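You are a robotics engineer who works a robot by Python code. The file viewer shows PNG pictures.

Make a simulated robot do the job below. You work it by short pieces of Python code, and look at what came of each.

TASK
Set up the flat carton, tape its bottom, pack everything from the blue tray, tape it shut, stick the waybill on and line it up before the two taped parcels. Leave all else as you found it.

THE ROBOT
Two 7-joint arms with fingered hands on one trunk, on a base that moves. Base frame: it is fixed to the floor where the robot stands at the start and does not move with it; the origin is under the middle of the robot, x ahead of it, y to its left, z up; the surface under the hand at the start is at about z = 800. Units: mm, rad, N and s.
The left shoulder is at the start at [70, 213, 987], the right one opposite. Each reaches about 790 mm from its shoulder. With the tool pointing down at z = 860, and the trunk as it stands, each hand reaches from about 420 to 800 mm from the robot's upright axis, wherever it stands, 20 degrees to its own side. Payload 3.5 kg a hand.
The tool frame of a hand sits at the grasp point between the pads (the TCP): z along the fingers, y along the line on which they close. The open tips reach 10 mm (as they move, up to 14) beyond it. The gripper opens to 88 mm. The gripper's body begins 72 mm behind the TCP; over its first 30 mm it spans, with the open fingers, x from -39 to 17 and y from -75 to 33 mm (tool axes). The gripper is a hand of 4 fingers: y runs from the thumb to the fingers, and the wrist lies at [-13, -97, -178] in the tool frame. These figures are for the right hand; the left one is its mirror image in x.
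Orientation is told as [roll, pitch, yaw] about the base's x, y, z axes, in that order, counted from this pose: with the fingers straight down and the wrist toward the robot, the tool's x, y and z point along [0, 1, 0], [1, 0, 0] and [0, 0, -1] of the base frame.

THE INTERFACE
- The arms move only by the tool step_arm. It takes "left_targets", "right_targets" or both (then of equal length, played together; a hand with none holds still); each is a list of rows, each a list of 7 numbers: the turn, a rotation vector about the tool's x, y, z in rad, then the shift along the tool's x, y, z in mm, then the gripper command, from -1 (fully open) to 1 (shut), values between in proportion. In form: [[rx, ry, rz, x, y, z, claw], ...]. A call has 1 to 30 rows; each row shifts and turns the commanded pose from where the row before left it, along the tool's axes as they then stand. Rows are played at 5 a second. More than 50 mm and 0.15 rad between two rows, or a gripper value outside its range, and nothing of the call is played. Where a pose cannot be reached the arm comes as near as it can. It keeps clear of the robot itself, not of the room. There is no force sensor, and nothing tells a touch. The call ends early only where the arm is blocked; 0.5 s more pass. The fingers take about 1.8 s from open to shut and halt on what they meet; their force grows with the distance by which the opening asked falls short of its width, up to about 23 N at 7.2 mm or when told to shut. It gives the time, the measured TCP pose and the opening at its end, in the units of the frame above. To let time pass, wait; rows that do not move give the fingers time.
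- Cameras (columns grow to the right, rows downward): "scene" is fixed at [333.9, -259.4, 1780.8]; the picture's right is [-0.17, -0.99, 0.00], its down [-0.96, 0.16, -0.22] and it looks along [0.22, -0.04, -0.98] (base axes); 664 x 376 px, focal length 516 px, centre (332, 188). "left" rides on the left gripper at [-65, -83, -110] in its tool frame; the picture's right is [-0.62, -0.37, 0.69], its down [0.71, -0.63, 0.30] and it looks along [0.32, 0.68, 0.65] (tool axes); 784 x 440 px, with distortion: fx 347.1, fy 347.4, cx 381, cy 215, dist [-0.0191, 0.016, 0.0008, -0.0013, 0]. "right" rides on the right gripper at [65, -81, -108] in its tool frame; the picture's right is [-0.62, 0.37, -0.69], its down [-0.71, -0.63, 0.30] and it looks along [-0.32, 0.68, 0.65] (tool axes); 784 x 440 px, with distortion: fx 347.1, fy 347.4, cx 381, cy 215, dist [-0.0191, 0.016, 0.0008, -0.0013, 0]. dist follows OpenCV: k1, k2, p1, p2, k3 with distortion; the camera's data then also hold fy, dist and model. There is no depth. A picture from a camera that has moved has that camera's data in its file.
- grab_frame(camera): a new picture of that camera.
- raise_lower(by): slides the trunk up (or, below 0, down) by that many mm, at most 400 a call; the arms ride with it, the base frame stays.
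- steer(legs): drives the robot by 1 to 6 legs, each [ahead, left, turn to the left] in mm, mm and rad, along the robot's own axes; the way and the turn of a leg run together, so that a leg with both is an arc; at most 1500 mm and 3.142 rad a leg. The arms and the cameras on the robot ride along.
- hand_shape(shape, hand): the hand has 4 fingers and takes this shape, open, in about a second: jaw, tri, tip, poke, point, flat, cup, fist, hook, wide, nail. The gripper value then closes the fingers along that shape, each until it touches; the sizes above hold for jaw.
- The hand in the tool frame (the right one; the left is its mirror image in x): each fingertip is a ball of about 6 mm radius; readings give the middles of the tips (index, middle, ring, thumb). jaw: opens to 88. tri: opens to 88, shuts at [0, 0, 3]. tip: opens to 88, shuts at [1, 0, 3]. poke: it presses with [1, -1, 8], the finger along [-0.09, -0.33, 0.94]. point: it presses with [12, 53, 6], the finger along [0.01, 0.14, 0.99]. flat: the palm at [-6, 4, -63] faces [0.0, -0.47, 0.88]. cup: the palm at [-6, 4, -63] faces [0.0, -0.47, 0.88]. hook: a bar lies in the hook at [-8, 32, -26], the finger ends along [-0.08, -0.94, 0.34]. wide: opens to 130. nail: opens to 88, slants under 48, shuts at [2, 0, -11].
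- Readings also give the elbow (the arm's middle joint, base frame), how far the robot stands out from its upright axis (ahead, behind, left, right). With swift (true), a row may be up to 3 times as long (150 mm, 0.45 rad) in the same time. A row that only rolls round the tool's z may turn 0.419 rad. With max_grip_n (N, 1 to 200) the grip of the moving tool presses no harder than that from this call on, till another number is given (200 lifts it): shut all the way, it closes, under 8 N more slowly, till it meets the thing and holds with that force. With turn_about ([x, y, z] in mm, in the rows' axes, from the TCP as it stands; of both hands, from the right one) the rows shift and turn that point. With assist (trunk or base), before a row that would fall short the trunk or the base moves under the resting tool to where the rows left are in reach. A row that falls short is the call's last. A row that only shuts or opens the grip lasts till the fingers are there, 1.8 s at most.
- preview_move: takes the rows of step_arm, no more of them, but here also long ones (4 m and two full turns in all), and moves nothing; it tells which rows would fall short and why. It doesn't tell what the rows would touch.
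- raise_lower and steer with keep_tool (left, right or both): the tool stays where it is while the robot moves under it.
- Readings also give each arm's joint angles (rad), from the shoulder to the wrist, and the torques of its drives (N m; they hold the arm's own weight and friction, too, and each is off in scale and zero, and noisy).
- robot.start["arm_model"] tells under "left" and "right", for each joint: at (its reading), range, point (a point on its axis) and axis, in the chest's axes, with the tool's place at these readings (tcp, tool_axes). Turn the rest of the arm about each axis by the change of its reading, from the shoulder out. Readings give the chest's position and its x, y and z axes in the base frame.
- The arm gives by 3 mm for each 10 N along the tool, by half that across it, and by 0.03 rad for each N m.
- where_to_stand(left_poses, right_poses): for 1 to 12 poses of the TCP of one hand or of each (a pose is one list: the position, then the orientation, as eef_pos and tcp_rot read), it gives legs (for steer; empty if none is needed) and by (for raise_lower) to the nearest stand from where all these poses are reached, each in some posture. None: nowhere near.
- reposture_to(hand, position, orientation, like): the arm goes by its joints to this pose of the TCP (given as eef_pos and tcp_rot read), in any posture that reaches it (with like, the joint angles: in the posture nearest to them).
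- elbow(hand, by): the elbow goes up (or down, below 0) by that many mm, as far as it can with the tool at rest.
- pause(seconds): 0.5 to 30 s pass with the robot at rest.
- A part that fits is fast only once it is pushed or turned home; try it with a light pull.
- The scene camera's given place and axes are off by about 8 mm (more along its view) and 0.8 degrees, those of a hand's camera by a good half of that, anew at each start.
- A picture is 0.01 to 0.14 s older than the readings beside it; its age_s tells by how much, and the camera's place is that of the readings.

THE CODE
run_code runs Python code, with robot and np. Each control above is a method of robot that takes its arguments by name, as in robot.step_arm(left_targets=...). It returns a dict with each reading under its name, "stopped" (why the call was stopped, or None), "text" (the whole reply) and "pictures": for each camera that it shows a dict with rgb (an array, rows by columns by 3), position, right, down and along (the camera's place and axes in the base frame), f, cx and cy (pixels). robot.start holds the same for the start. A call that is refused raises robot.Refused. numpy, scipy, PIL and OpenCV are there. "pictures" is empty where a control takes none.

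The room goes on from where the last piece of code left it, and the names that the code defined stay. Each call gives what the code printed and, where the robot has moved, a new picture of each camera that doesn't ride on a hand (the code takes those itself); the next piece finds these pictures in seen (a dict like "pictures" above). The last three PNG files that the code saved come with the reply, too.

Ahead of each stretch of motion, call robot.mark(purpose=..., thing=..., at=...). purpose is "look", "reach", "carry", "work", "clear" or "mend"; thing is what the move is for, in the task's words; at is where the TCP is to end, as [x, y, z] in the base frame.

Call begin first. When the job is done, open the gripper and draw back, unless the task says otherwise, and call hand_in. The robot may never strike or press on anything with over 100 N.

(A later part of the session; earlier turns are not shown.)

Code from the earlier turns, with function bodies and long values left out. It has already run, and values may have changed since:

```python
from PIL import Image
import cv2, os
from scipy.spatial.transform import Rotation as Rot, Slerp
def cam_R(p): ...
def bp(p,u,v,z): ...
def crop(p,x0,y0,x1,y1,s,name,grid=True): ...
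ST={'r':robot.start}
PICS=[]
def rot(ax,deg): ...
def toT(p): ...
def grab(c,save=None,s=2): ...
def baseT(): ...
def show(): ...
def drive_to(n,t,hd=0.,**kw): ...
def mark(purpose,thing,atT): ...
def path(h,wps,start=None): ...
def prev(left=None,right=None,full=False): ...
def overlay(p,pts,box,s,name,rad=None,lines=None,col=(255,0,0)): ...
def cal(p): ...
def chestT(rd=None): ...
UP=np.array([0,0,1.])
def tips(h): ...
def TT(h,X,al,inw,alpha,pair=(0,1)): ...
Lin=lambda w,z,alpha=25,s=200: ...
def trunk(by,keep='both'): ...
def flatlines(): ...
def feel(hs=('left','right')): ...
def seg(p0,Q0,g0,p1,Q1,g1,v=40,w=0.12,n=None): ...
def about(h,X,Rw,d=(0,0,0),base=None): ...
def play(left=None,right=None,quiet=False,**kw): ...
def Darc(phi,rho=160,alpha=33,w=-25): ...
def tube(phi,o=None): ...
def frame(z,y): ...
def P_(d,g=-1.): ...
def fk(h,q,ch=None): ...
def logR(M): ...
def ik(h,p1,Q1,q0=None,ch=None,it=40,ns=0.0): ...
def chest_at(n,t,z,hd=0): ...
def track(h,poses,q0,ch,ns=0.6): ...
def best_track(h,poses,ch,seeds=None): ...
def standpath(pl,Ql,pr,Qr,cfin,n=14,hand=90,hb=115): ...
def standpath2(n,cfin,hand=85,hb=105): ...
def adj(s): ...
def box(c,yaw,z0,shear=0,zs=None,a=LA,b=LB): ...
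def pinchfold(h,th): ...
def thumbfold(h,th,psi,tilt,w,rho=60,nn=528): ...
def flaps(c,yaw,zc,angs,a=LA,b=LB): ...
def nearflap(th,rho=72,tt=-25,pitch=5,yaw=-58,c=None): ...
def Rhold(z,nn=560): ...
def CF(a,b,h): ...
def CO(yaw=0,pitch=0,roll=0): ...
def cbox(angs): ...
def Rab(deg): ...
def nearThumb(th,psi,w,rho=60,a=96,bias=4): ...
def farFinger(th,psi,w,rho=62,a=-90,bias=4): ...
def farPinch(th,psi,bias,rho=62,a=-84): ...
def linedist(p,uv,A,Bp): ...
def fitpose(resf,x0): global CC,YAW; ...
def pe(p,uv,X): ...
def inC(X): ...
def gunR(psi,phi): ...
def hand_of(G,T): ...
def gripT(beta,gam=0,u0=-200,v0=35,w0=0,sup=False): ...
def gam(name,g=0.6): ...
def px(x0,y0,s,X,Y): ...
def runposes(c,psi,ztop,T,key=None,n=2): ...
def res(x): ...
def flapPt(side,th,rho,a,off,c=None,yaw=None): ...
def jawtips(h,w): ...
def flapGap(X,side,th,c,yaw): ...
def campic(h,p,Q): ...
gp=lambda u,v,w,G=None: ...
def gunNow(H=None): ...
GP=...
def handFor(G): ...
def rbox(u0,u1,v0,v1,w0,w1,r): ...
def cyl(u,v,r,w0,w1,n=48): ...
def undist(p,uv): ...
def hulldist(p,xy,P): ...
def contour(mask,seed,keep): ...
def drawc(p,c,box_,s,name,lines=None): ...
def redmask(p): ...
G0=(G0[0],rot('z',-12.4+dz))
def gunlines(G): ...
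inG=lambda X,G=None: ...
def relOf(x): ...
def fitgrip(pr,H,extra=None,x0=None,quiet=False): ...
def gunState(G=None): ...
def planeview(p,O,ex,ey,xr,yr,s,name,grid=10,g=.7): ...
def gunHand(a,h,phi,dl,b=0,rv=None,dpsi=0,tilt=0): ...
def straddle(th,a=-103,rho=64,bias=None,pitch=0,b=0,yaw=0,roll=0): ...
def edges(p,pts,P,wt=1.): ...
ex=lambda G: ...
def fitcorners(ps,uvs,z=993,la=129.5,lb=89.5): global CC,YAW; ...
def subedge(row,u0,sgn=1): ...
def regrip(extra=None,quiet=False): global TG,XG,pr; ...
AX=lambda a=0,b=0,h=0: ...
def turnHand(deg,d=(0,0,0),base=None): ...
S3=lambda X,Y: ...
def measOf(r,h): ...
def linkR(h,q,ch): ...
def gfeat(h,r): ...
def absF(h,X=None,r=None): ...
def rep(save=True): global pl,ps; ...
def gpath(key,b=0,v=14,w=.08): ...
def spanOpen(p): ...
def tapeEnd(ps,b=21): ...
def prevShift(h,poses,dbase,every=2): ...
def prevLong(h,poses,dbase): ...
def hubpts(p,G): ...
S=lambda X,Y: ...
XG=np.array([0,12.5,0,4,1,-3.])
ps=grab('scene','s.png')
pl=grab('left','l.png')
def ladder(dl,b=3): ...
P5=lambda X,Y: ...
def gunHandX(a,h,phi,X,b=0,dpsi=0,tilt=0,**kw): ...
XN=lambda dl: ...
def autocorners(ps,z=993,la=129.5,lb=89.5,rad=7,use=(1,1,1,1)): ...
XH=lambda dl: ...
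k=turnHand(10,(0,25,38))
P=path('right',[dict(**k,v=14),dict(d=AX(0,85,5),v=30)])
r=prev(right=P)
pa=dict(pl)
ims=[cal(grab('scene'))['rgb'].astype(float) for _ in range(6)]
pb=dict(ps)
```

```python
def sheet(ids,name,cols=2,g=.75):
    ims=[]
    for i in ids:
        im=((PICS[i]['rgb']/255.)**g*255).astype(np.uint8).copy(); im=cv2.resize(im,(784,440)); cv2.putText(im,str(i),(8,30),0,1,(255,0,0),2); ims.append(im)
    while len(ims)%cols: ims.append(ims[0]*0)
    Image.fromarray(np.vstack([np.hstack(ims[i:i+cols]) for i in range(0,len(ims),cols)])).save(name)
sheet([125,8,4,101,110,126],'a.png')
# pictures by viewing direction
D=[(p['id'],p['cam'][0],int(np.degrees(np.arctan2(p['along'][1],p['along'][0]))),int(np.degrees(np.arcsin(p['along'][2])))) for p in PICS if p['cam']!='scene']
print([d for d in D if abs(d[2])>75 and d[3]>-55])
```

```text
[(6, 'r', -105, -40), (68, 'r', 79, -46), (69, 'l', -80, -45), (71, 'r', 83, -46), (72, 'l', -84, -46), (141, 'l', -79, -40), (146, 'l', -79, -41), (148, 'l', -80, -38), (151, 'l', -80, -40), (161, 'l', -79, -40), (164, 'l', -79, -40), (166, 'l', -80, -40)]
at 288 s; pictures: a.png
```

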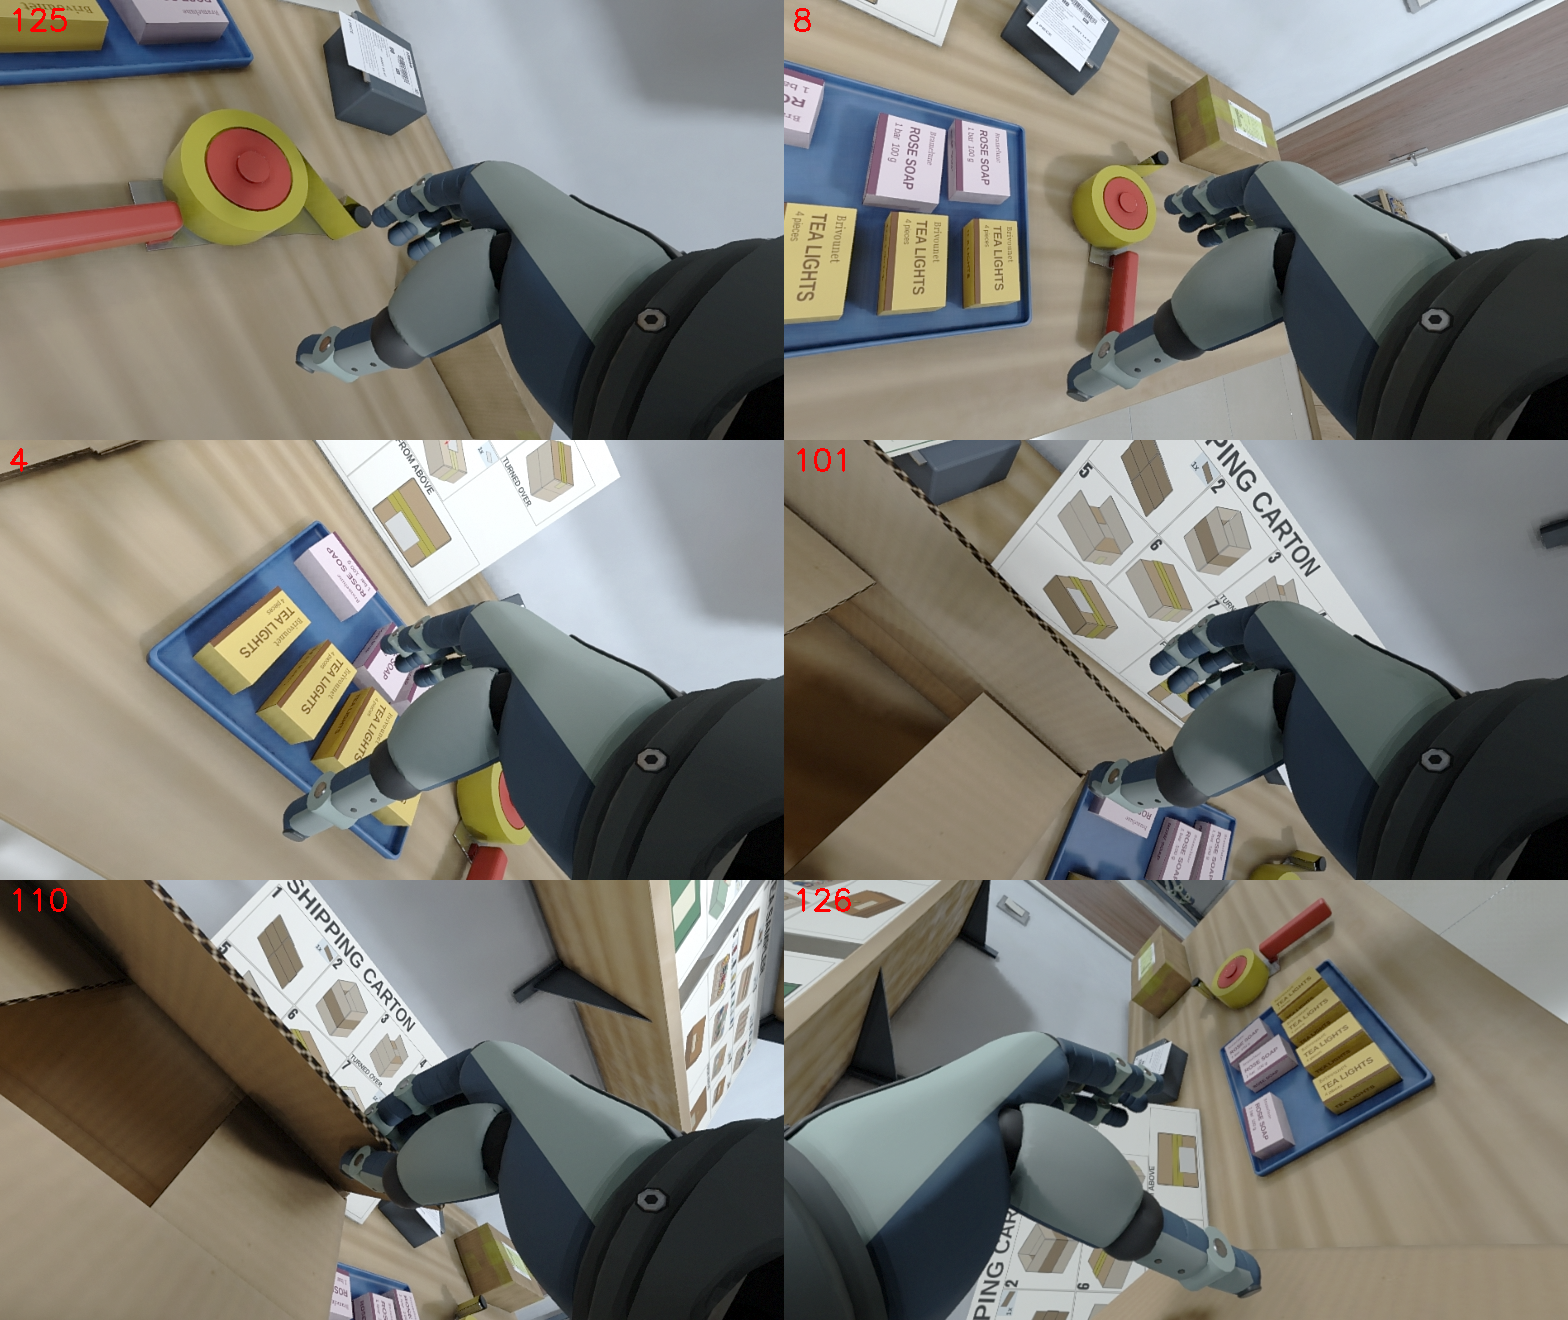

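```python
sheet([20,50,104,25,94,43],'a.png'); sheet([6,69,72,148,68,71],'b.png')
```

```text
at 288 s; pictures: a.png, b.png
```

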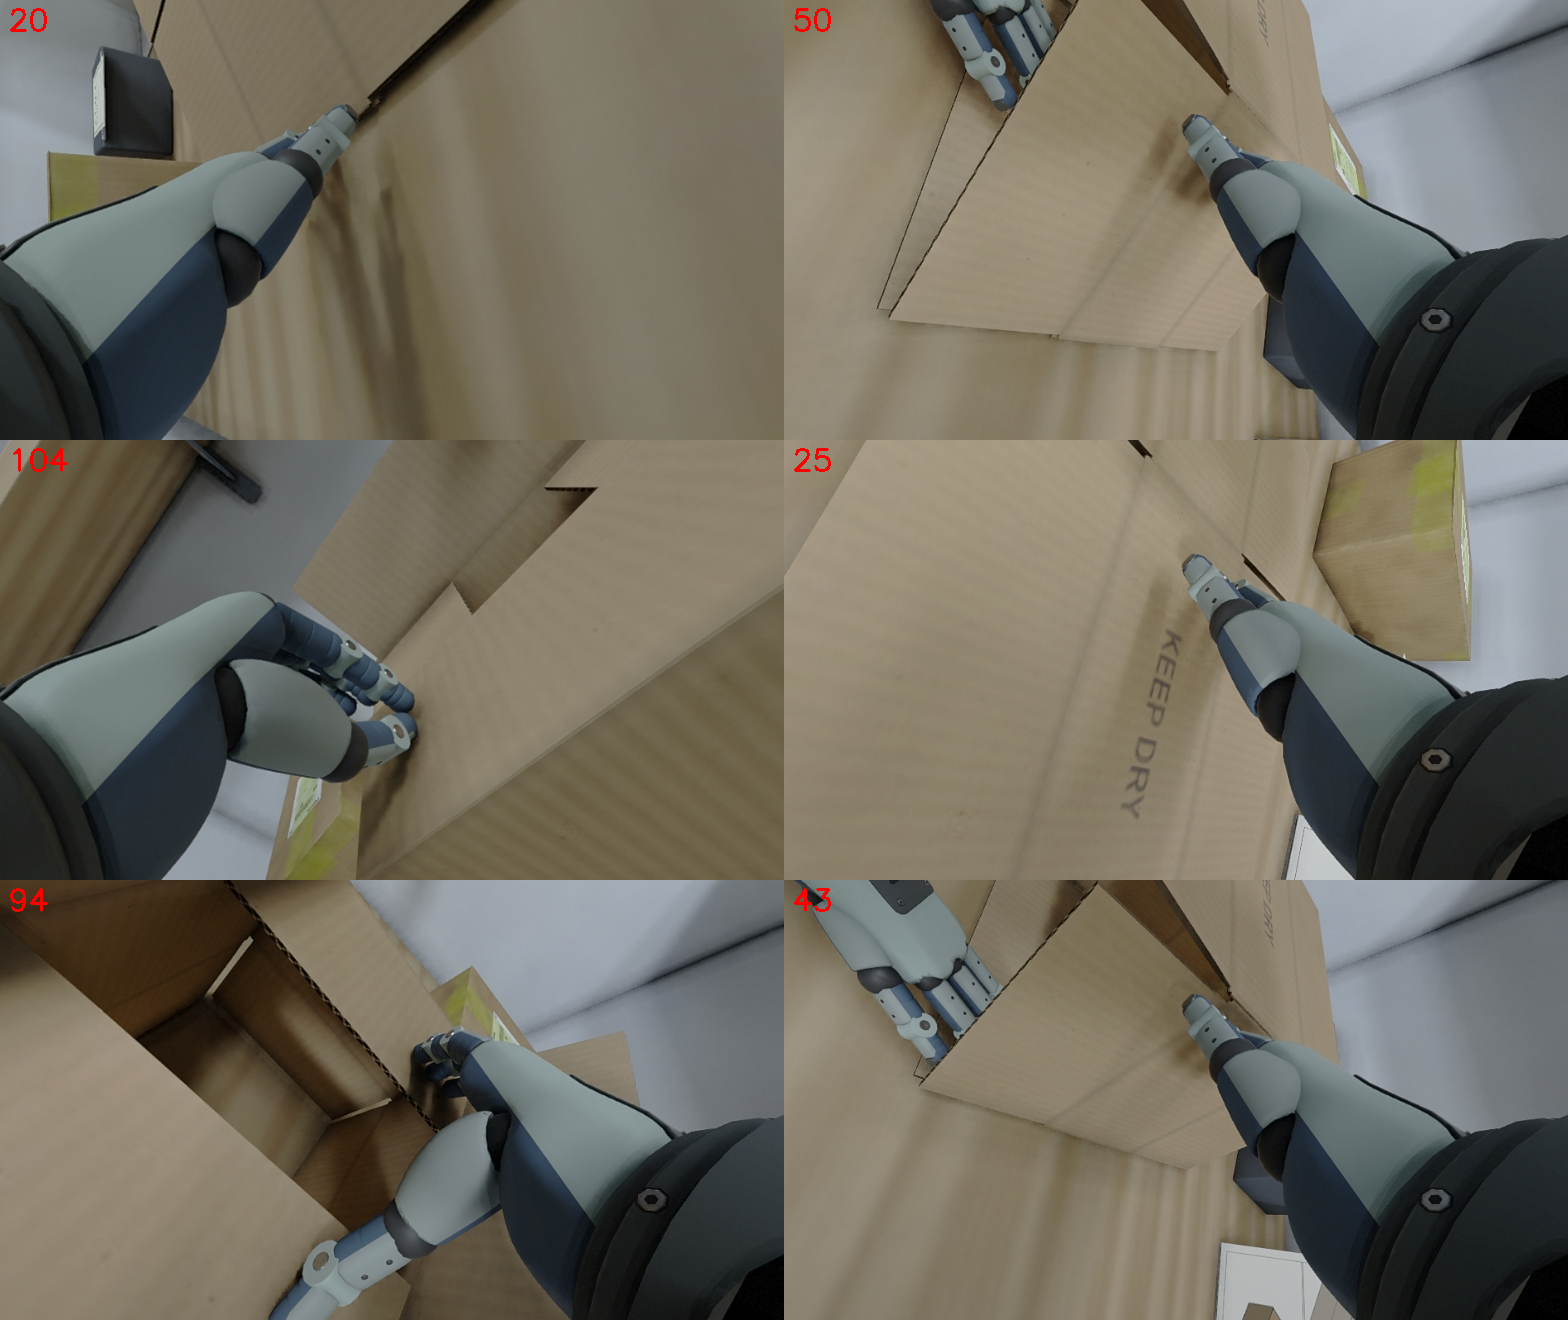

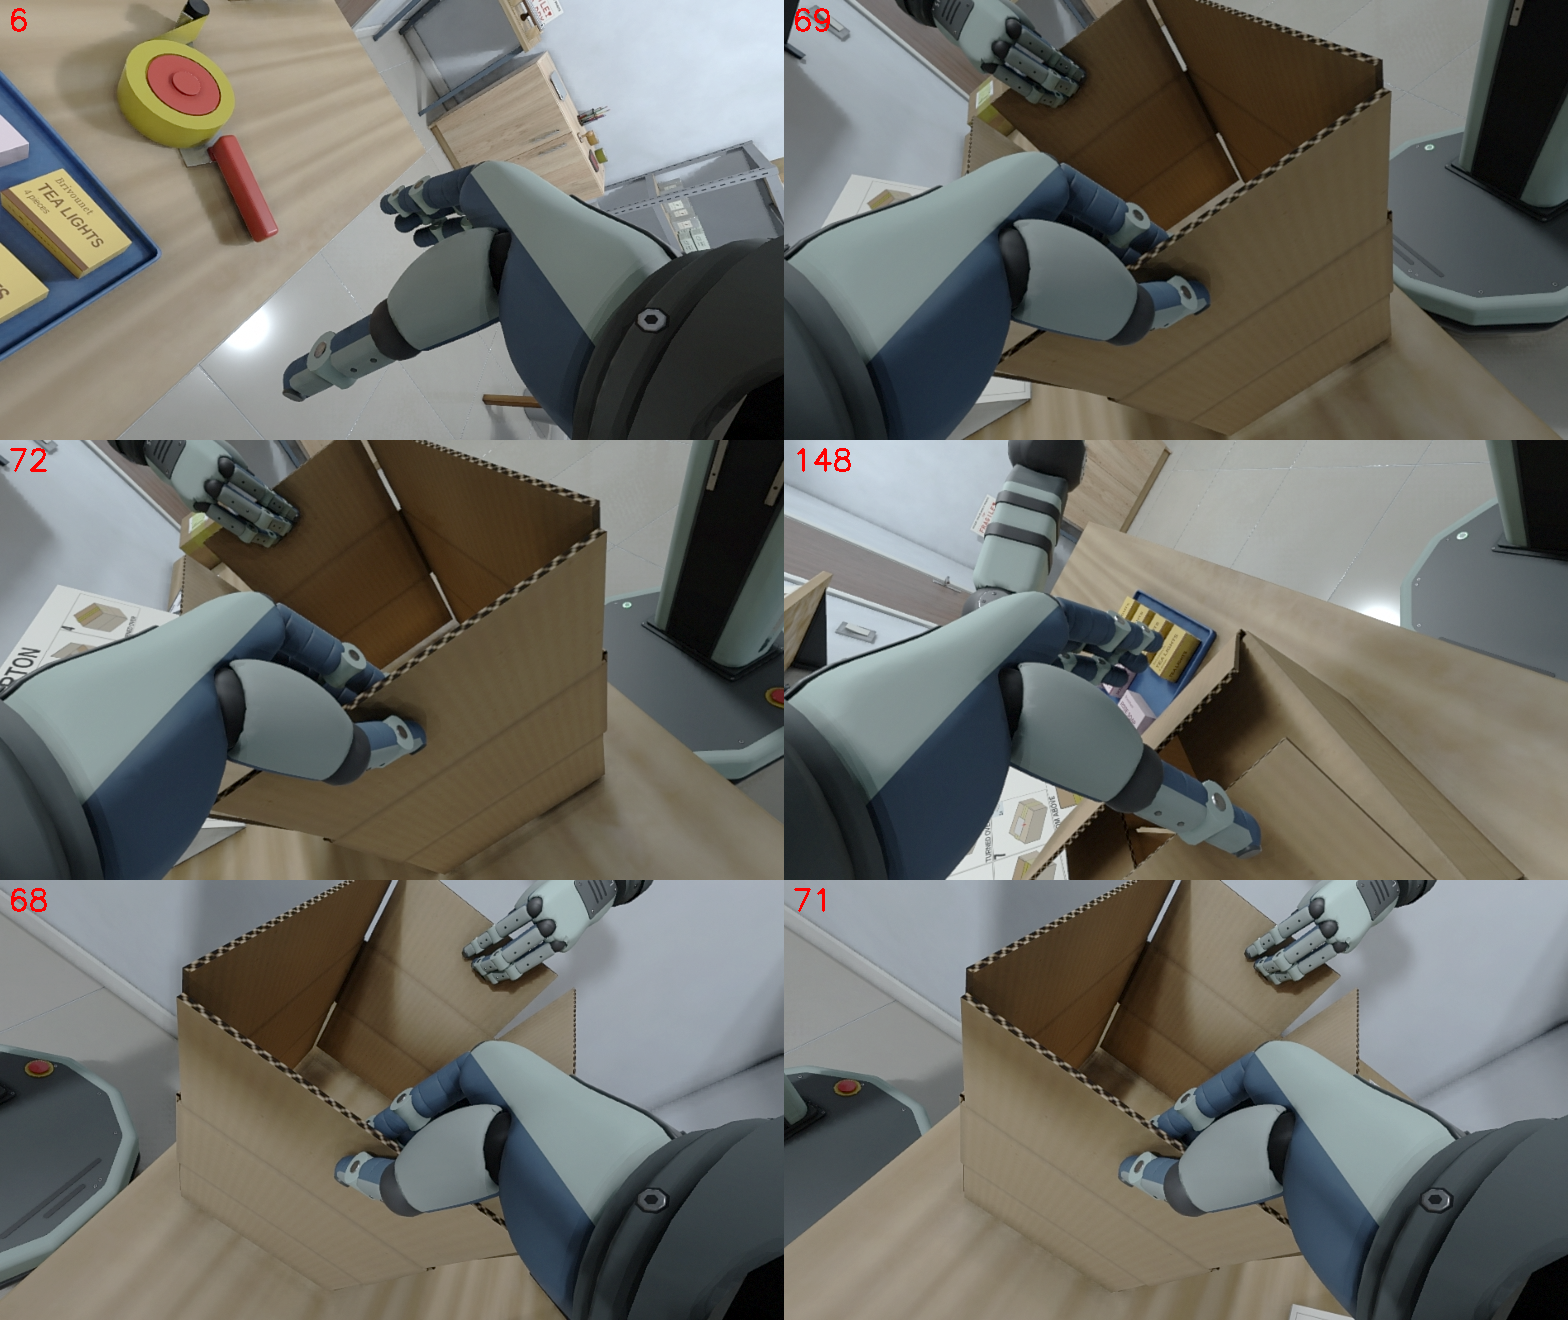

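```python
p=cal(6); crop(p,360,0,784,440,3,'a.png'); print(p['position'],p['along'])
for uv in [(484,400),(545,55),(432,128),(425,115)]: print(uv,bp(p,*uv,0),bp(p,*uv,800))
```

```text
[ 450.  -499.8 1208.4] [-0.2 -0.7 -0.7]
(484, 400) [-1127.  -1694.2     0. ] [ -83.  -903.5  800. ]
(545, 55) [  -60.2 -8079.3     0. ] [  277.6 -3061.3   800. ]
(432, 128) [  262.  -2817.9     0. ] [  386.5 -1283.2   800. ]
(425, 115) [  367.2 -2827.7     0. ] [  422.  -1286.5   800. ]
at 288 s; pictures: a.png
```

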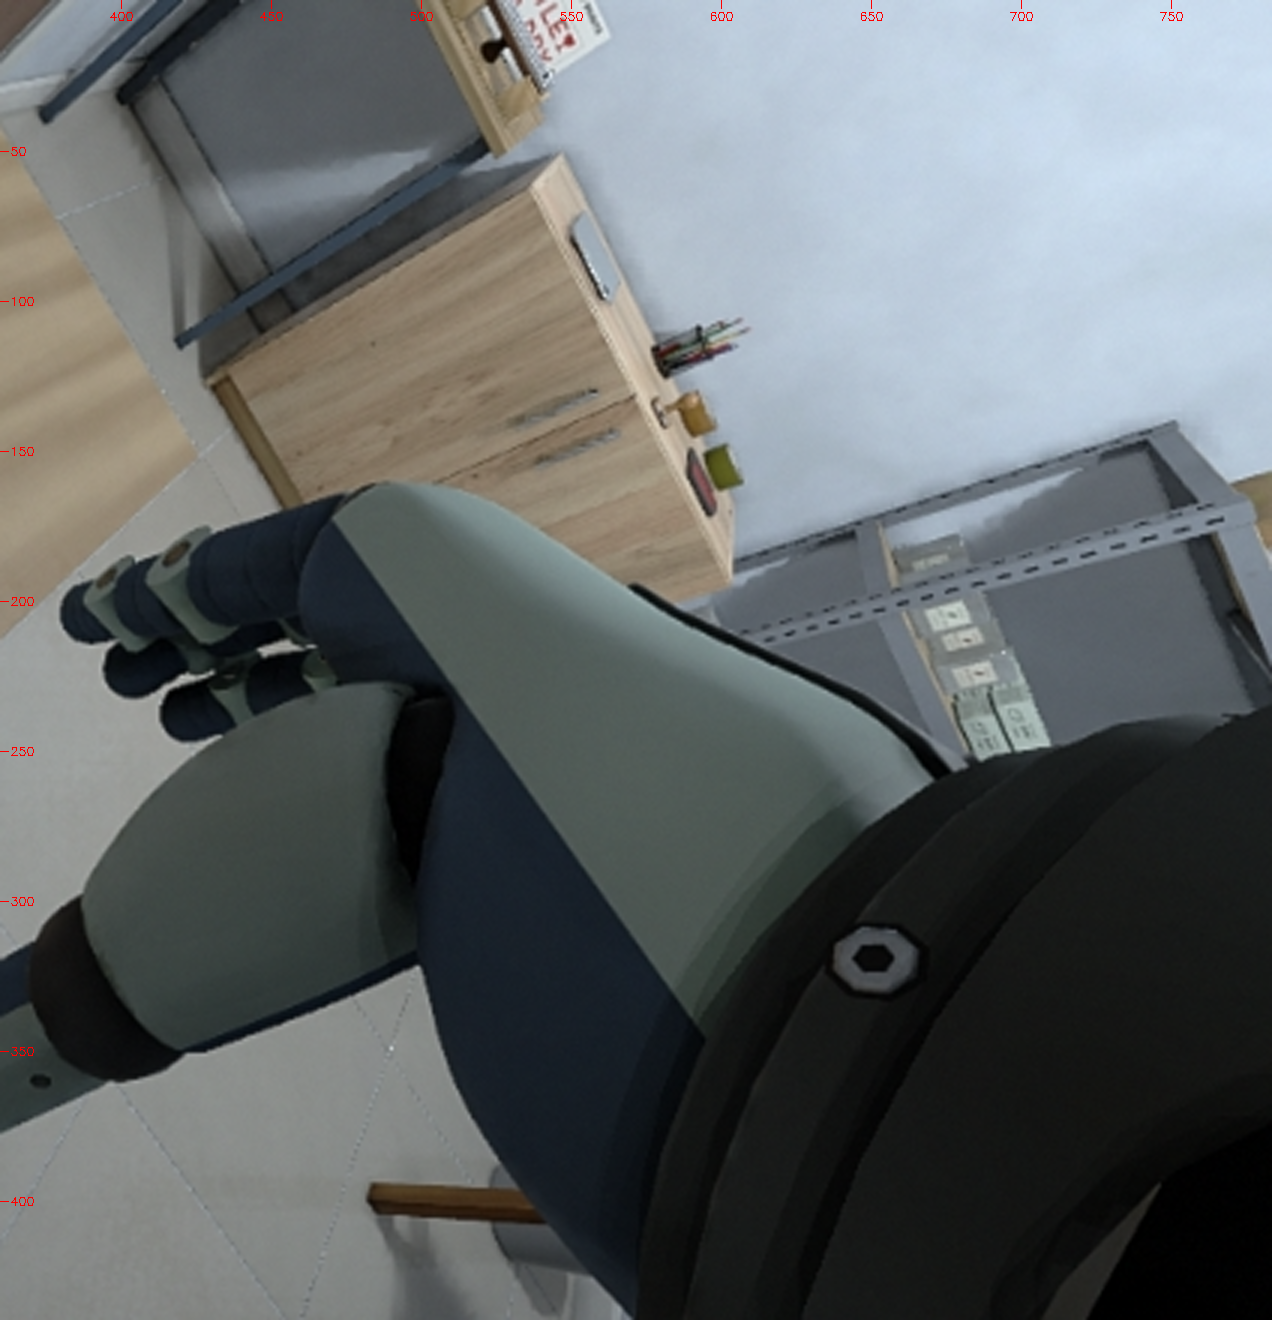

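```python
print(GP.shape,GP.min(0),GP.max(0),G0)
print({h:[j['range'] for j in robot.start['arm_model'][h]['joints']] if 'joints' in robot.start['arm_model'][h] else robot.start['arm_model'][h] for h in ['right']})
```

```text
(107, 3) [-297.   -11.5  -27. ] [ 11.5 115.   26. ] (array([ 696.7, -828.3,  827. ]), array([[ 1. ,  0.2,  0. ],
       [-0.2,  1. , -0. ],
       [-0. ,  0. ,  1. ]]))
{'right': {'at': [2.96339, -0.08901, -0.68365, 2.07415, -0.57264, -0.34226, -0.24155], 'range': [[-1.15192, 2.96706], [-0.40143, 2.56563], [-2.56563, 2.56563], [0.03491, 2.51327], [-1.46608, 1.46608], [-2.00713, 2.00713], [-3.00197, 3.00197]], 'point': [[68.0, -145.1, 0.3], [68.0, -212.6, 0.4], [83.4, -204.7, 87.2], [141.8, -204.5, 287.4], [288.4, -342.7, 190.7], [348.4, -348.5, 150.7], [381.6, -348.5, 106.9]], 'axis': [[0.0, -1.0, 0.0003], [0.9845, 0.0, -0.1752], [0.1745, 0.0892, 0.9806], [0.6098, 0.7721, -0.1788], [-0.5258, 0.2253, -0.8203], [-0.1911, -0.9709, -0.1442], [0.6043, -0.0006, -0.7967]], 'slides': [False, False, False, False, False, False, False], 'tcp': [445.8, -336.0, -26.8], 'tool_axes': [[0.0005, 1.0, -0.0004], [1.0, -0.0005, 0.0031], [0.0031, -0.0004, -1.0]]}}
at 288 s; pictures: none, as the robot has not moved
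```

```python
def dirv(a): return np.array([np.cos(np.radians(a)),np.sin(np.radians(a)),0])
def leanG(lam,al,nose,dz=0):
    s,c=np.sin(np.radians(lam)),np.cos(np.radians(lam)); u=-(s*dirv(al)+c*UP); w=-c*dirv(al)+s*UP; Rg=np.array([u,np.cross(w,u),w]).T
    o=np.array([nose[0],nose[1],0.])-Rg@np.array([0,0,-26.]); o[2]=800+dz-(GP@Rg.T)[:,2].min(); return o,Rg
def handG(G,X):
    t=relOf(np.array(X,float)); Q=G[1]@t[1].T; return G[0]-Q@t[0],Q
def laydown(X,a0=95,N0=(660,-800),N1=(696.7,-828.3),a1=166.3,n=16):
    out=[]
    for s in np.linspace(0,1,n+1):
        e=np.clip((s-.1)/.85,0,1); e=e*e*(3-2*e); k=np.clip((s-.55)/.45,0,1)
        G=leanG(90*s,a0+(a1-a0)*e,np.array(N0)+(np.array(N1)-np.array(N0))*k,dz=1.); out.append((*handG(G,X),1.))
    return out
XL=np.array([1,19,-19,4,-1,-6.])
for a0 in (80,95):
  LD=laydown(XL,a0,N0=(696.7,-828.3))
  print(a0,[np.round(LD[i][0]).tolist() for i in (0,4,8,12,16)],[np.round(LD[i][0]+LD[i][1]@np.array([-13,-97,-178])).tolist() for i in (0,4,8,12,16)])
  q0=np.array(ST['r']['right_joint angles'])
  for n_,t_,z_ in [(0,-500,1213),(20,-550,1213),(40,-550,1213),(40,-600,1213),(40,-550,1120),(40,-620,1120),(0,-620,1120)]:
    ch=chest_at(n_+4,t_-4,z_); q,e,_=ik('right',LD[0][0],LD[0][1],q0,ch,ns=.6); o=track('right',LD,q,ch); print(n_,t_,z_,'e0 %.1f emax %.1f margin %.2f'%(e,o[1],o[2]),o[3])
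print(chestT()[0],baseT())
```

```text
80 [[725.0, -857.0, 1019.0], [732.0, -773.0, 1011.0], [662.0, -699.0, 972.0], [547.0, -720.0, 907.0], [504.0, -748.0, 825.0]] [[602.0, -1018.0, 1031.0], [631.0, -929.0, 1092.0], [639.0, -848.0, 1108.0], [559.0, -828.0, 1078.0], [470.0, -835.0, 1005.0]]
0 -500 1213 e0 42.6 emax 42.6 margin -0.21 (0, 4)
20 -550 1213 e0 6.8 emax 6.8 margin -0.22 (0, 4)
40 -550 1213 e0 0.0 emax 0.0 margin 0.24 (0, 4)
40 -600 1213 e0 0.1 emax 0.0 margin 0.50 (0, 4)
40 -550 1120 e0 0.1 emax 0.0 margin 0.53 (0, 4)
40 -620 1120 e0 0.0 emax 0.0 margin 0.56 (16, 4)
0 -620 1120 e0 0.1 emax 0.0 margin 0.24 (6, 4)
95 [[731.0, -849.0, 1019.0], [718.0, -766.0, 1011.0], [644.0, -706.0, 972.0], [543.0, -725.0, 907.0], [504.0, -748.0, 825.0]] [[654.0, -1036.0, 1031.0], [657.0, -942.0, 1092.0], [642.0, -856.0, 1108.0], [559.0, -833.0, 1078.0], [470.0, -835.0, 1005.0]]
0 -500 1213 e0 88.8 emax 89.5 margin -0.28 (0, 4)
20 -550 1213 e0 53.1 emax 53.0 margin -0.32 (0, 4)
40 -550 1213 e0 38.6 emax 38.4 margin -0.07 (2, 4)
40 -600 1213 e0 20.7 emax 20.7 margin -0.20 (0, 4)
40 -550 1120 e0 20.0 emax 20.0 margin -0.07 (1, 4)
40 -620 1120 e0 0.1 emax 0.0 margin 0.15 (0, 4)
0 -620 1120 e0 28.8 emax 28.8 margin -0.26 (0, 4)
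[ -13.5 -155.2 1214.6] (np.float64(-16.468701737353296), np.float64(-151.91794450652), np.float64(-0.0011657116446813776))
at 288 s; pictures: none, as the robot has not moved
```

```python
LD=laydown(XL,80,N0=(662,-802))
ch=chest_at(14,-544,1213); q,e,_=ik('right',LD[0][0],LD[0][1],np.array(ST['r']['right_joint angles']),ch,ns=.6); o=track('right',LD,q,ch); print(e,o[1:],LD[0][0])
P=path('left',[dict(d=(0,0,25),v=15),dict(d=(-40,40,65),v=35)]); r=prev(left=P)
if 'every row is in reach' in r['text'] and o[2]>.2:
    mark('clear','left hand off the taped bottom',P[-1][0]); play(left=P)
    mark('carry','tape gun back to its place',LD[0][0]); r=drive_to(10,-540); print(r['stopped']); show(); regrip(); pl=cal(grab('left','l.png'))
```

```text
0.03368579291463498 (3.0818802643297216e-10, np.float64(0.394288479178607), (0, 4)) [ 690.2 -830.5 1018.7]
every row is in reach
left fingertips at the last pose, as now bent (base frame): [[520.0, -152.0, 1086.0], [533.0, -156.0, 1087.0], [547.0, -160.0, 1090.0], [531.0, -137.0, 1083.0]]
left [ 546.3   36.8 1089.4] rpy [  0.6 -14.  -90.1] w 5.4 jaw elb [ 272.6  224.7 1324.9]  err [2.8 2.1 2.9] [ 0.1 -0.1  0.1]
right [ 561.3 -180.8 1237.1] rpy [ 71.3 -21.6  -6.5] w 13.4 jaw elb [ 261.5 -579.6 1202. ]  err [ 1.8  0.8 -1.1] [-0.   0.2 -0. ]
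t 289.2 base [-16.469, -151.918, -0.001] chest z 1215.3 stopped None
None
left [ 572.5 -353.1 1089.2] rpy [  0.4 -14.  -89.6] w 5.4 jaw elb [ 300.4 -161.3 1320.5]  err [0. 0. 0.] [0. 0. 0.]
right [ 589.2 -570.2 1236. ] rpy [ 71.4 -21.5  -6. ] w 12.2 jaw elb [ 294.2 -967.8 1202.1]  err [0. 0. 0.] [0. 0. 0.]
t 291.6 base [13.751, -547.24, 0.007] chest z 1214.8 stopped None
grip [  0.1  19.4 -29.9   0.7  -0.7  -5.8] | roller abh [  8.7 481.6  47.8] psi -11.2 phi 99.3 tilt -1.7 hub res 0.2
at 292 s; pictures: scene, l.png
```

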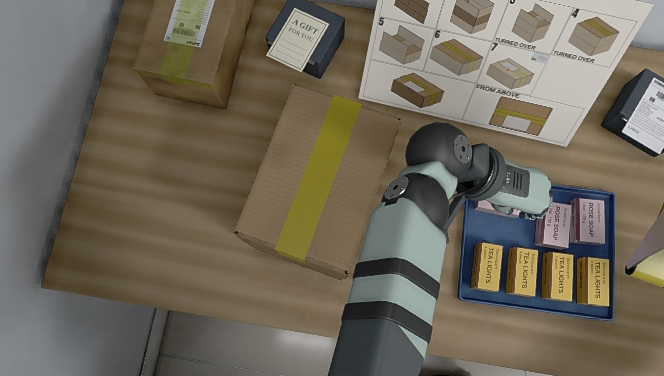

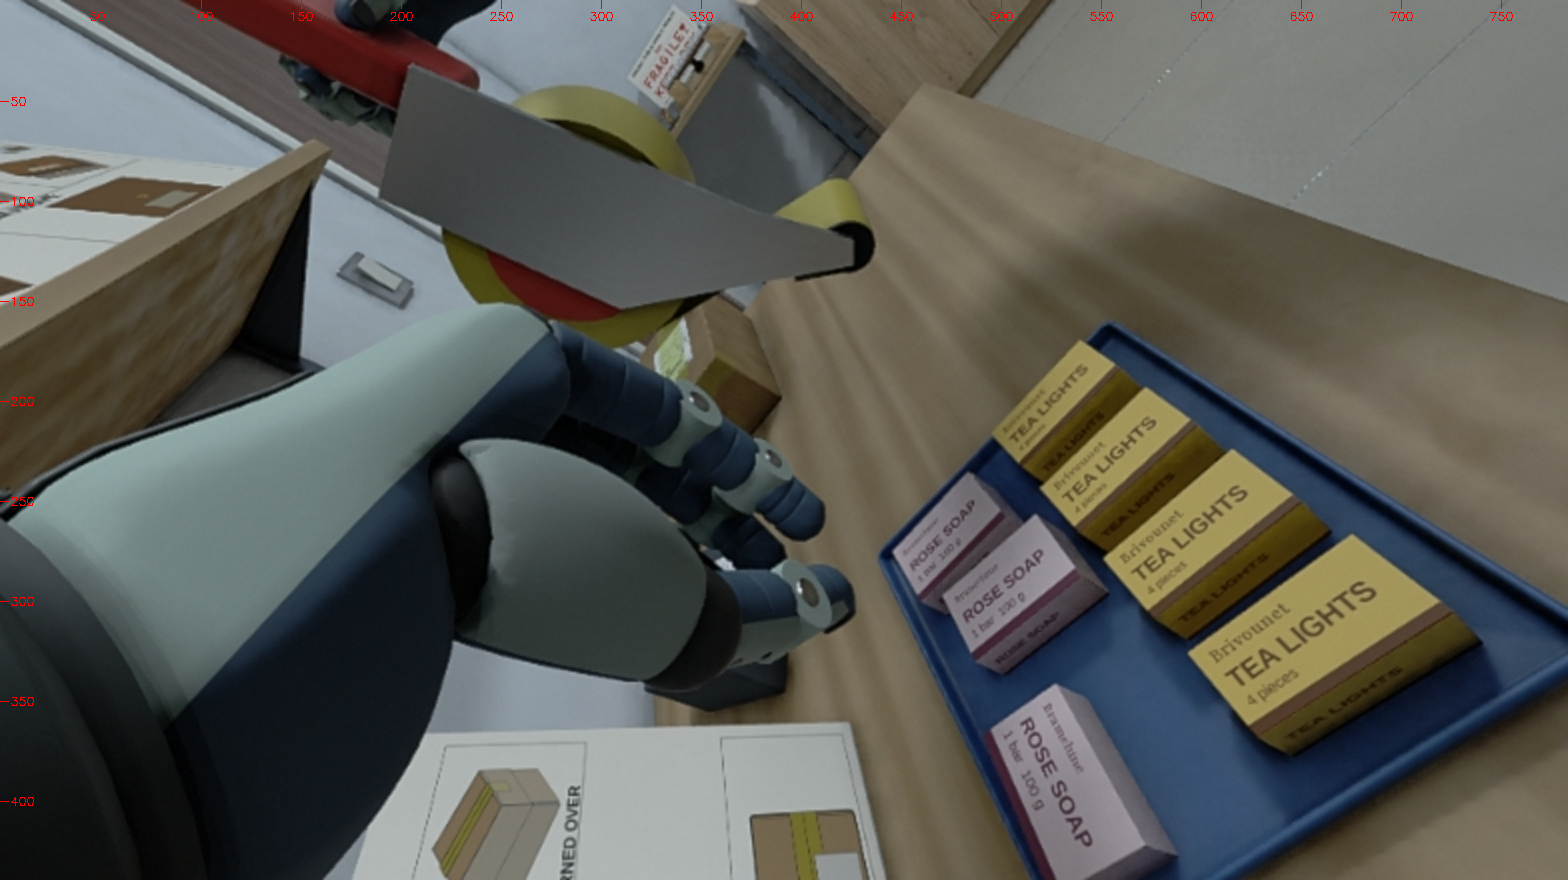

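```python
TRAYPIC=pl['id']
def leanG(lam,al,nose,dz=0,dphi=0):
    s,c=np.sin(np.radians(lam)),np.cos(np.radians(lam)); u=-(s*dirv(al)+c*UP); w=-c*dirv(al)+s*UP; Rg=np.array([u,np.cross(w,u),w]).T@rot('z',-dphi)
    o=np.array([nose[0],nose[1],0.])-Rg@np.array([0,0,-26.]); o[2]=800+dz-(GP@Rg.T)[:,2].min(); return o,Rg
def laydown(X0,phi0,a0=80,N0=(640,-800),N1=(696.7,-828.3),a1=166.3,n=16,d1=-18):
    out=[];Gs=[]
    for s in np.linspace(0,1,n+1):
        e=np.clip((s-.1)/.85,0,1); e=e*e*(3-2*e); k=np.clip((s-.5)/.5,0,1); m=np.clip((s-.15)/.6,0,1)
        X=np.array(X0,float); X[2]=X0[2]+(d1-X0[2])*m
        G=leanG(90*s,a0+(a1-a0)*e,np.array(N0)+(np.array(N1)-np.array(N0))*k,dz=-1+2.*min(1,s*4)-1.*(s==1),dphi=(phi0-90)*(1-m)); out.append((*handG(G,X),1.)); Gs.append(G)
    return out,Gs
LD,LG=laydown(XG,gunState()[2]); print(gunState(LG[0]),LD[0][0],LD[-1][0])
P=path('right',[dict(p=LD[0][0]+[-35,60,120],R=LD[0][1],v=45),dict(p=LD[0][0]+[0,0,25],v=40),dict(p=LD[0][0],v=13)])+LD[1:9]
r=prev(right=P); print(prevLong('right',[LD[i] for i in range(0,17,2)],(0,0,0)))
if 'every row is in reach' in r['text']:
    mark('carry','lay the tape gun down at its place',LD[-1][0]); play(right=P); regrip(); print('plan',LG[8][0],'now',gunNow()[0],np.degrees(Rot.from_matrix(gunNow()[1]@LG[8][1].T).as_rotvec()),absF('right')); pl=cal(grab('left')); overlay(pl,None,(0,0,784,440),2,'l.png',lines=gunlines(gunNow()))
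```

```text
(array([ 635.5, -825.6,  810.4]), np.float64(-10.000000000000005), np.float64(99.31486044748866), np.float64(0.0)) [ 699.6 -834.9 1005.7] [ 507.3 -747.7  825. ]
every row is in reach
right fingertips at the last pose, as now bent (base frame): [[378.0, -820.0, 971.0], [378.0, -838.0, 969.0], [382.0, -850.0, 962.0], [349.0, -829.0, 972.0]]
every row is in reach
Traceback (most recent call last):
  File "code188", line 16, in <module>
    mark('carry','lay the tape gun down at its place',LD[-1][0]); play(right=P); regrip(); print('plan',LG[8][0],'now',gunNow()[0],np.degrees(Rot.from_matrix(gunNow()[1]@LG[8][1].T).as_rotvec()),absF('right')); pl=cal(grab('left')); overlay(pl,None,(0,0,784,440),2,'l.png',lines=gunlines(gunNow()))
                                                                  ~~~~^^^^^^^^^
  File "code40", line 7, in play
    r=robot.step_arm(**k,**kw); ST['r']=r; LOG.append(r)
Refused: row 17 steps farther than a row can; nothing moved
at 292 s; pictures: scene
```

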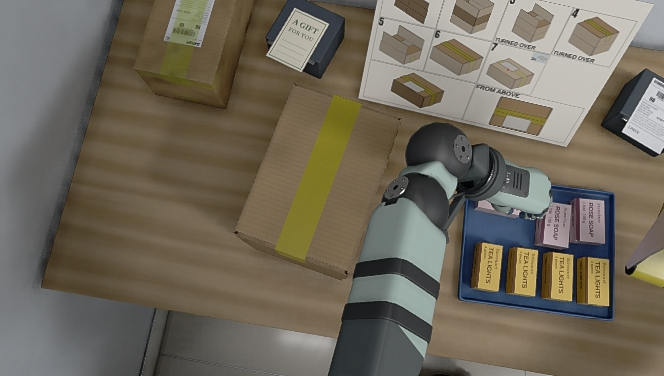

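```python
LD,LG=laydown(XG,gunState()[2],n=24)
P=path('right',[dict(p=LD[0][0]+[-35,60,120],R=LD[0][1],v=45),dict(p=LD[0][0]+[0,0,25],v=40),dict(p=LD[0][0],v=13)]+[dict(p=a,R=b,v=45,w=.14) for a,b,_ in LD[1:13]])
r=prev(right=P); print(len(P))
if 'every row is in reach' in r['text']:
    mark('carry','lay the tape gun down at its place',LD[-1][0]); play(right=P); regrip(); print('plan',LG[12][0],'now',gunNow()[0],np.degrees(Rot.from_matrix(gunNow()[1]@LG[12][1].T).as_rotvec()),absF('right')); pl=cal(grab('left')); overlay(pl,None,(0,0,784,440),2,'l.png',lines=gunlines(gunNow()))
```

```text
every row is in reach
right fingertips at the last pose, as now bent (base frame): [[378.0, -820.0, 971.0], [378.0, -838.0, 969.0], [382.0, -850.0, 963.0], [349.0, -830.0, 972.0]]
23
left [ 572.1 -350.7 1088.9] rpy [  0.5 -14.2 -89.6] w 5.4 jaw elb [ 300.4 -161.3 1320.5]  err [-0.4  2.4 -0.3] [-0.2 -0.1  0. ]
right [ 619.  -668.6  970.3] rpy [ 23.6 -10.7  47. ] w 12.2 jaw elb [ 336.9 -910.  1226.6]  err [-0.5 -0.3  1.8] [-0.4 -0.1  0.1]
t 297.3 base [13.751, -547.24, 0.007] chest z 1214.2 stopped None
grip [ -0.7  25.7 -29.6  -0.2  -2.   -9.1] | roller abh [ 145.1  717.3 -174. ] psi 29.6 phi 100.9 tilt 39.2 hub res 0.2
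plan [ 649.  -816.   828.2] now [ 617.6 -810.6  819. ] [ 2.5  7.4 -4.4] [-0.1 -0.6  4.9]
at 297 s; pictures: scene, l.png
```

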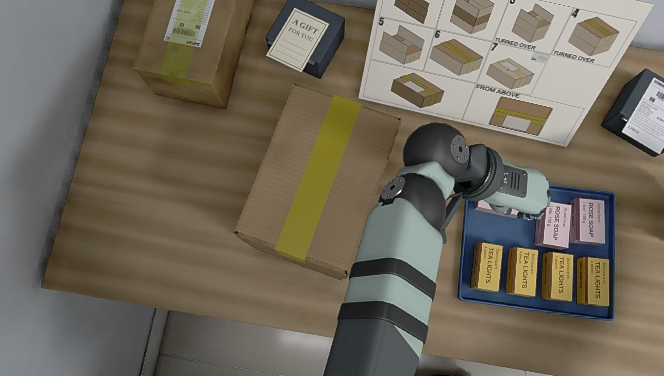

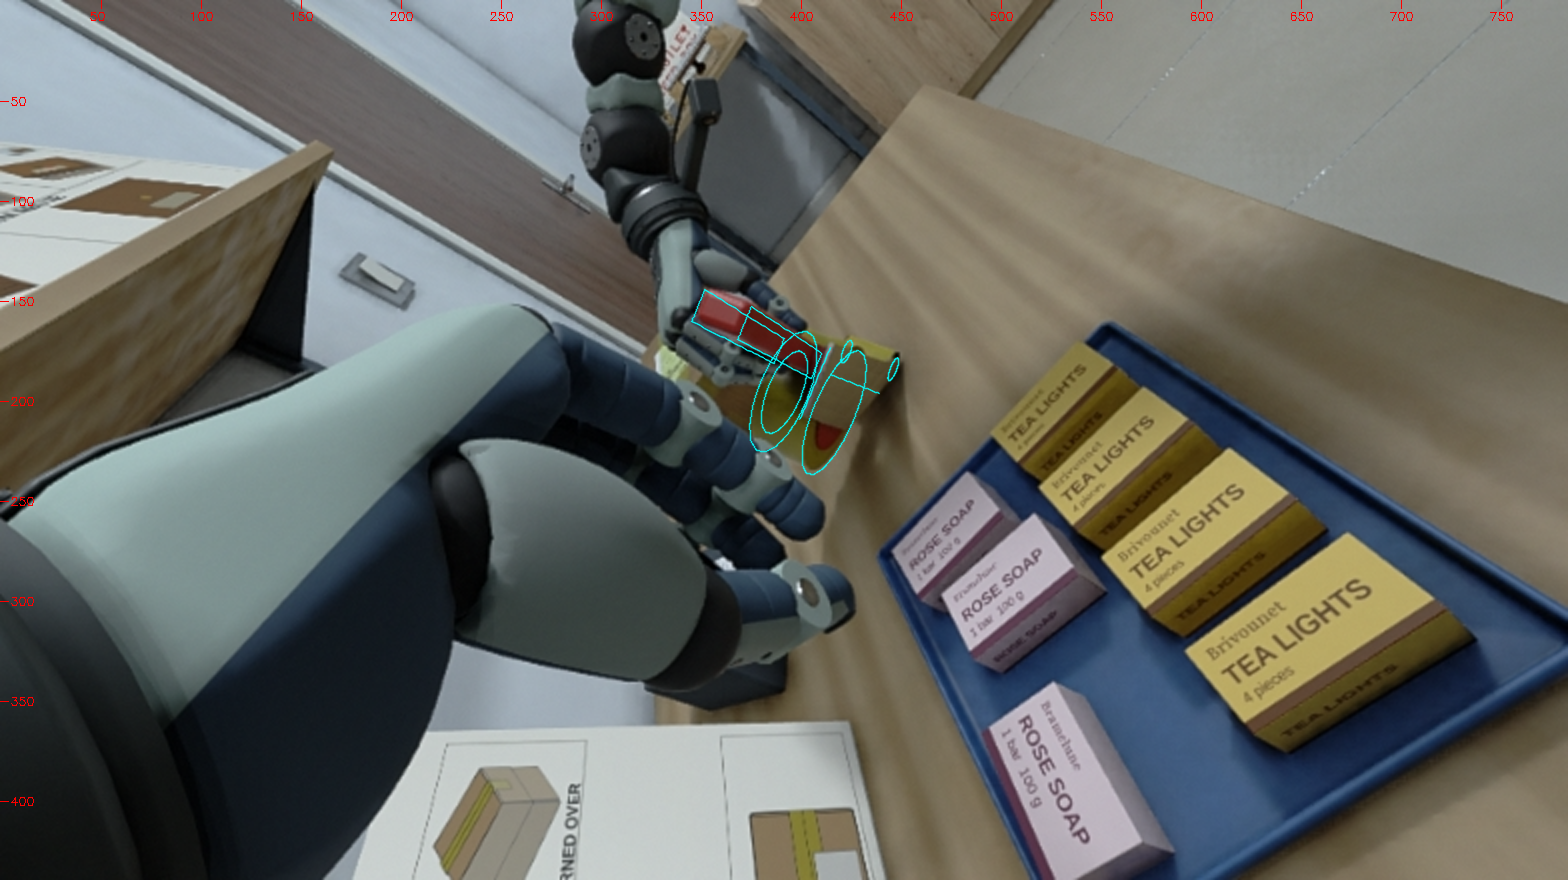

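```python
def laydown2(X0,a1=166.3,N1=(696.7,-828.3),n=13,d1=-24,rv1=22):
    o,Rg=gunNow(); u=Rg[:,0]; lam0=np.degrees(np.arccos(-u[2])); al0=np.degrees(np.arctan2(-u[1],-u[0]))%360; N0=(o+Rg@[0,0,-26.])[:2]
    D=Rot.from_matrix(leanG(lam0,al0,N0)[1].T@Rg).as_rotvec(); out=[];Gs=[]; print(lam0,al0,N0,np.degrees(D))
    for s in np.linspace(0,1,n+1)[1:]:
        k=np.clip((s-.35)/.65,0,1); X=np.array(X0,float); X[2]+=(d1-X0[2])*s; X[1]+=(rv1-X0[1])*s
        e=np.sin(s*np.pi/2); o,R=leanG(lam0+(90-lam0)*(.5*s+.5*e),al0+(a1-al0)*e,N0+(np.array(N1)-N0)*k); R=R@Rot.from_rotvec(D*(1-s)).as_matrix(); o[2]=801.5-1.5*s-(GP@R.T)[:,2].min()
        out.append((*handG((o,R),X),1.)); Gs.append((o,R))
    return out,Gs
LD,LG=laydown2(XG); P=path('right',[dict(p=a,R=b,v=30,w=.12) for a,b,_ in LD]); print([np.round(p[0]).tolist() for p in P]); r=prev(right=P)
if 'every row is in reach' in r['text']:
    play(right=P); regrip(); G=gunNow(); print('now',G[0],np.degrees(Rot.from_matrix(G[1]@G0[1].T).as_rotvec()),absF('right'),tips('right')); pl=cal(grab('left')); overlay(pl,None,(250,0,600,330),3,'l.png',lines=gunlines(G0))
```

```text
40.44182846597644 102.69266432369666 [ 607.7 -793.1] [-13.   0.   0.]
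[[606.0, -663.0, 968.0], [592.0, -658.0, 968.0], [581.0, -654.0, 962.0], [569.0, -650.0, 956.0], [557.0, -649.0, 949.0], [545.0, -647.0, 943.0], [533.0, -648.0, 936.0], [521.0, -648.0, 930.0], [512.0, -652.0, 923.0], [503.0, -655.0, 916.0], [494.0, -667.0, 903.0], [487.0, -681.0, 889.0], [483.0, -696.0, 877.0], [483.0, -710.0, 865.0], [485.0, -722.0, 854.0], [490.0, -733.0, 844.0], [497.0, -741.0, 835.0], [506.0, -747.0, 828.0]]
every row is in reach
right fingertips at the last pose, as now bent (base frame): [[234.0, -856.0, 822.0], [244.0, -864.0, 832.0], [256.0, -870.0, 838.0], [222.0, -884.0, 825.0]]
left [ 572.1 -350.6 1088.8] rpy [  0.5 -14.2 -89.6] w 5.4 jaw elb [ 300.2 -161.6 1324.4]  err [-0.4  2.5 -0.4] [-0.2 -0.1  0. ]
right [ 505.1 -747.5  828.7] rpy [-21.4   4.6 101.2] w 12.7 jaw elb [ 311.4 -946.  1233.7]  err [-1.1 -0.6  0.7] [-0.3 -0.2 -0. ]
t 301.4 base [13.751, -547.24, 0.007] chest z 1216.6 stopped None
grip [ -2.3  22.7 -28.2  -0.6  -2.9 -10.5] | roller abh [ 221.7  736.8 -166.8] psi 151.6 phi 169.7 tilt 88.9 hub res 0.2
now [ 689.4 -843.7  826.2] [-1.   0.5 -4.4] [-2.8 -1.3  5.5] [[ 500.  -732.6  821.2]
 [ 511.8 -736.8  831.3]
 [ 525.  -739.3  836.9]
 [ 499.  -761.7  824.2]]
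at 301 s; pictures: scene, l.png
```

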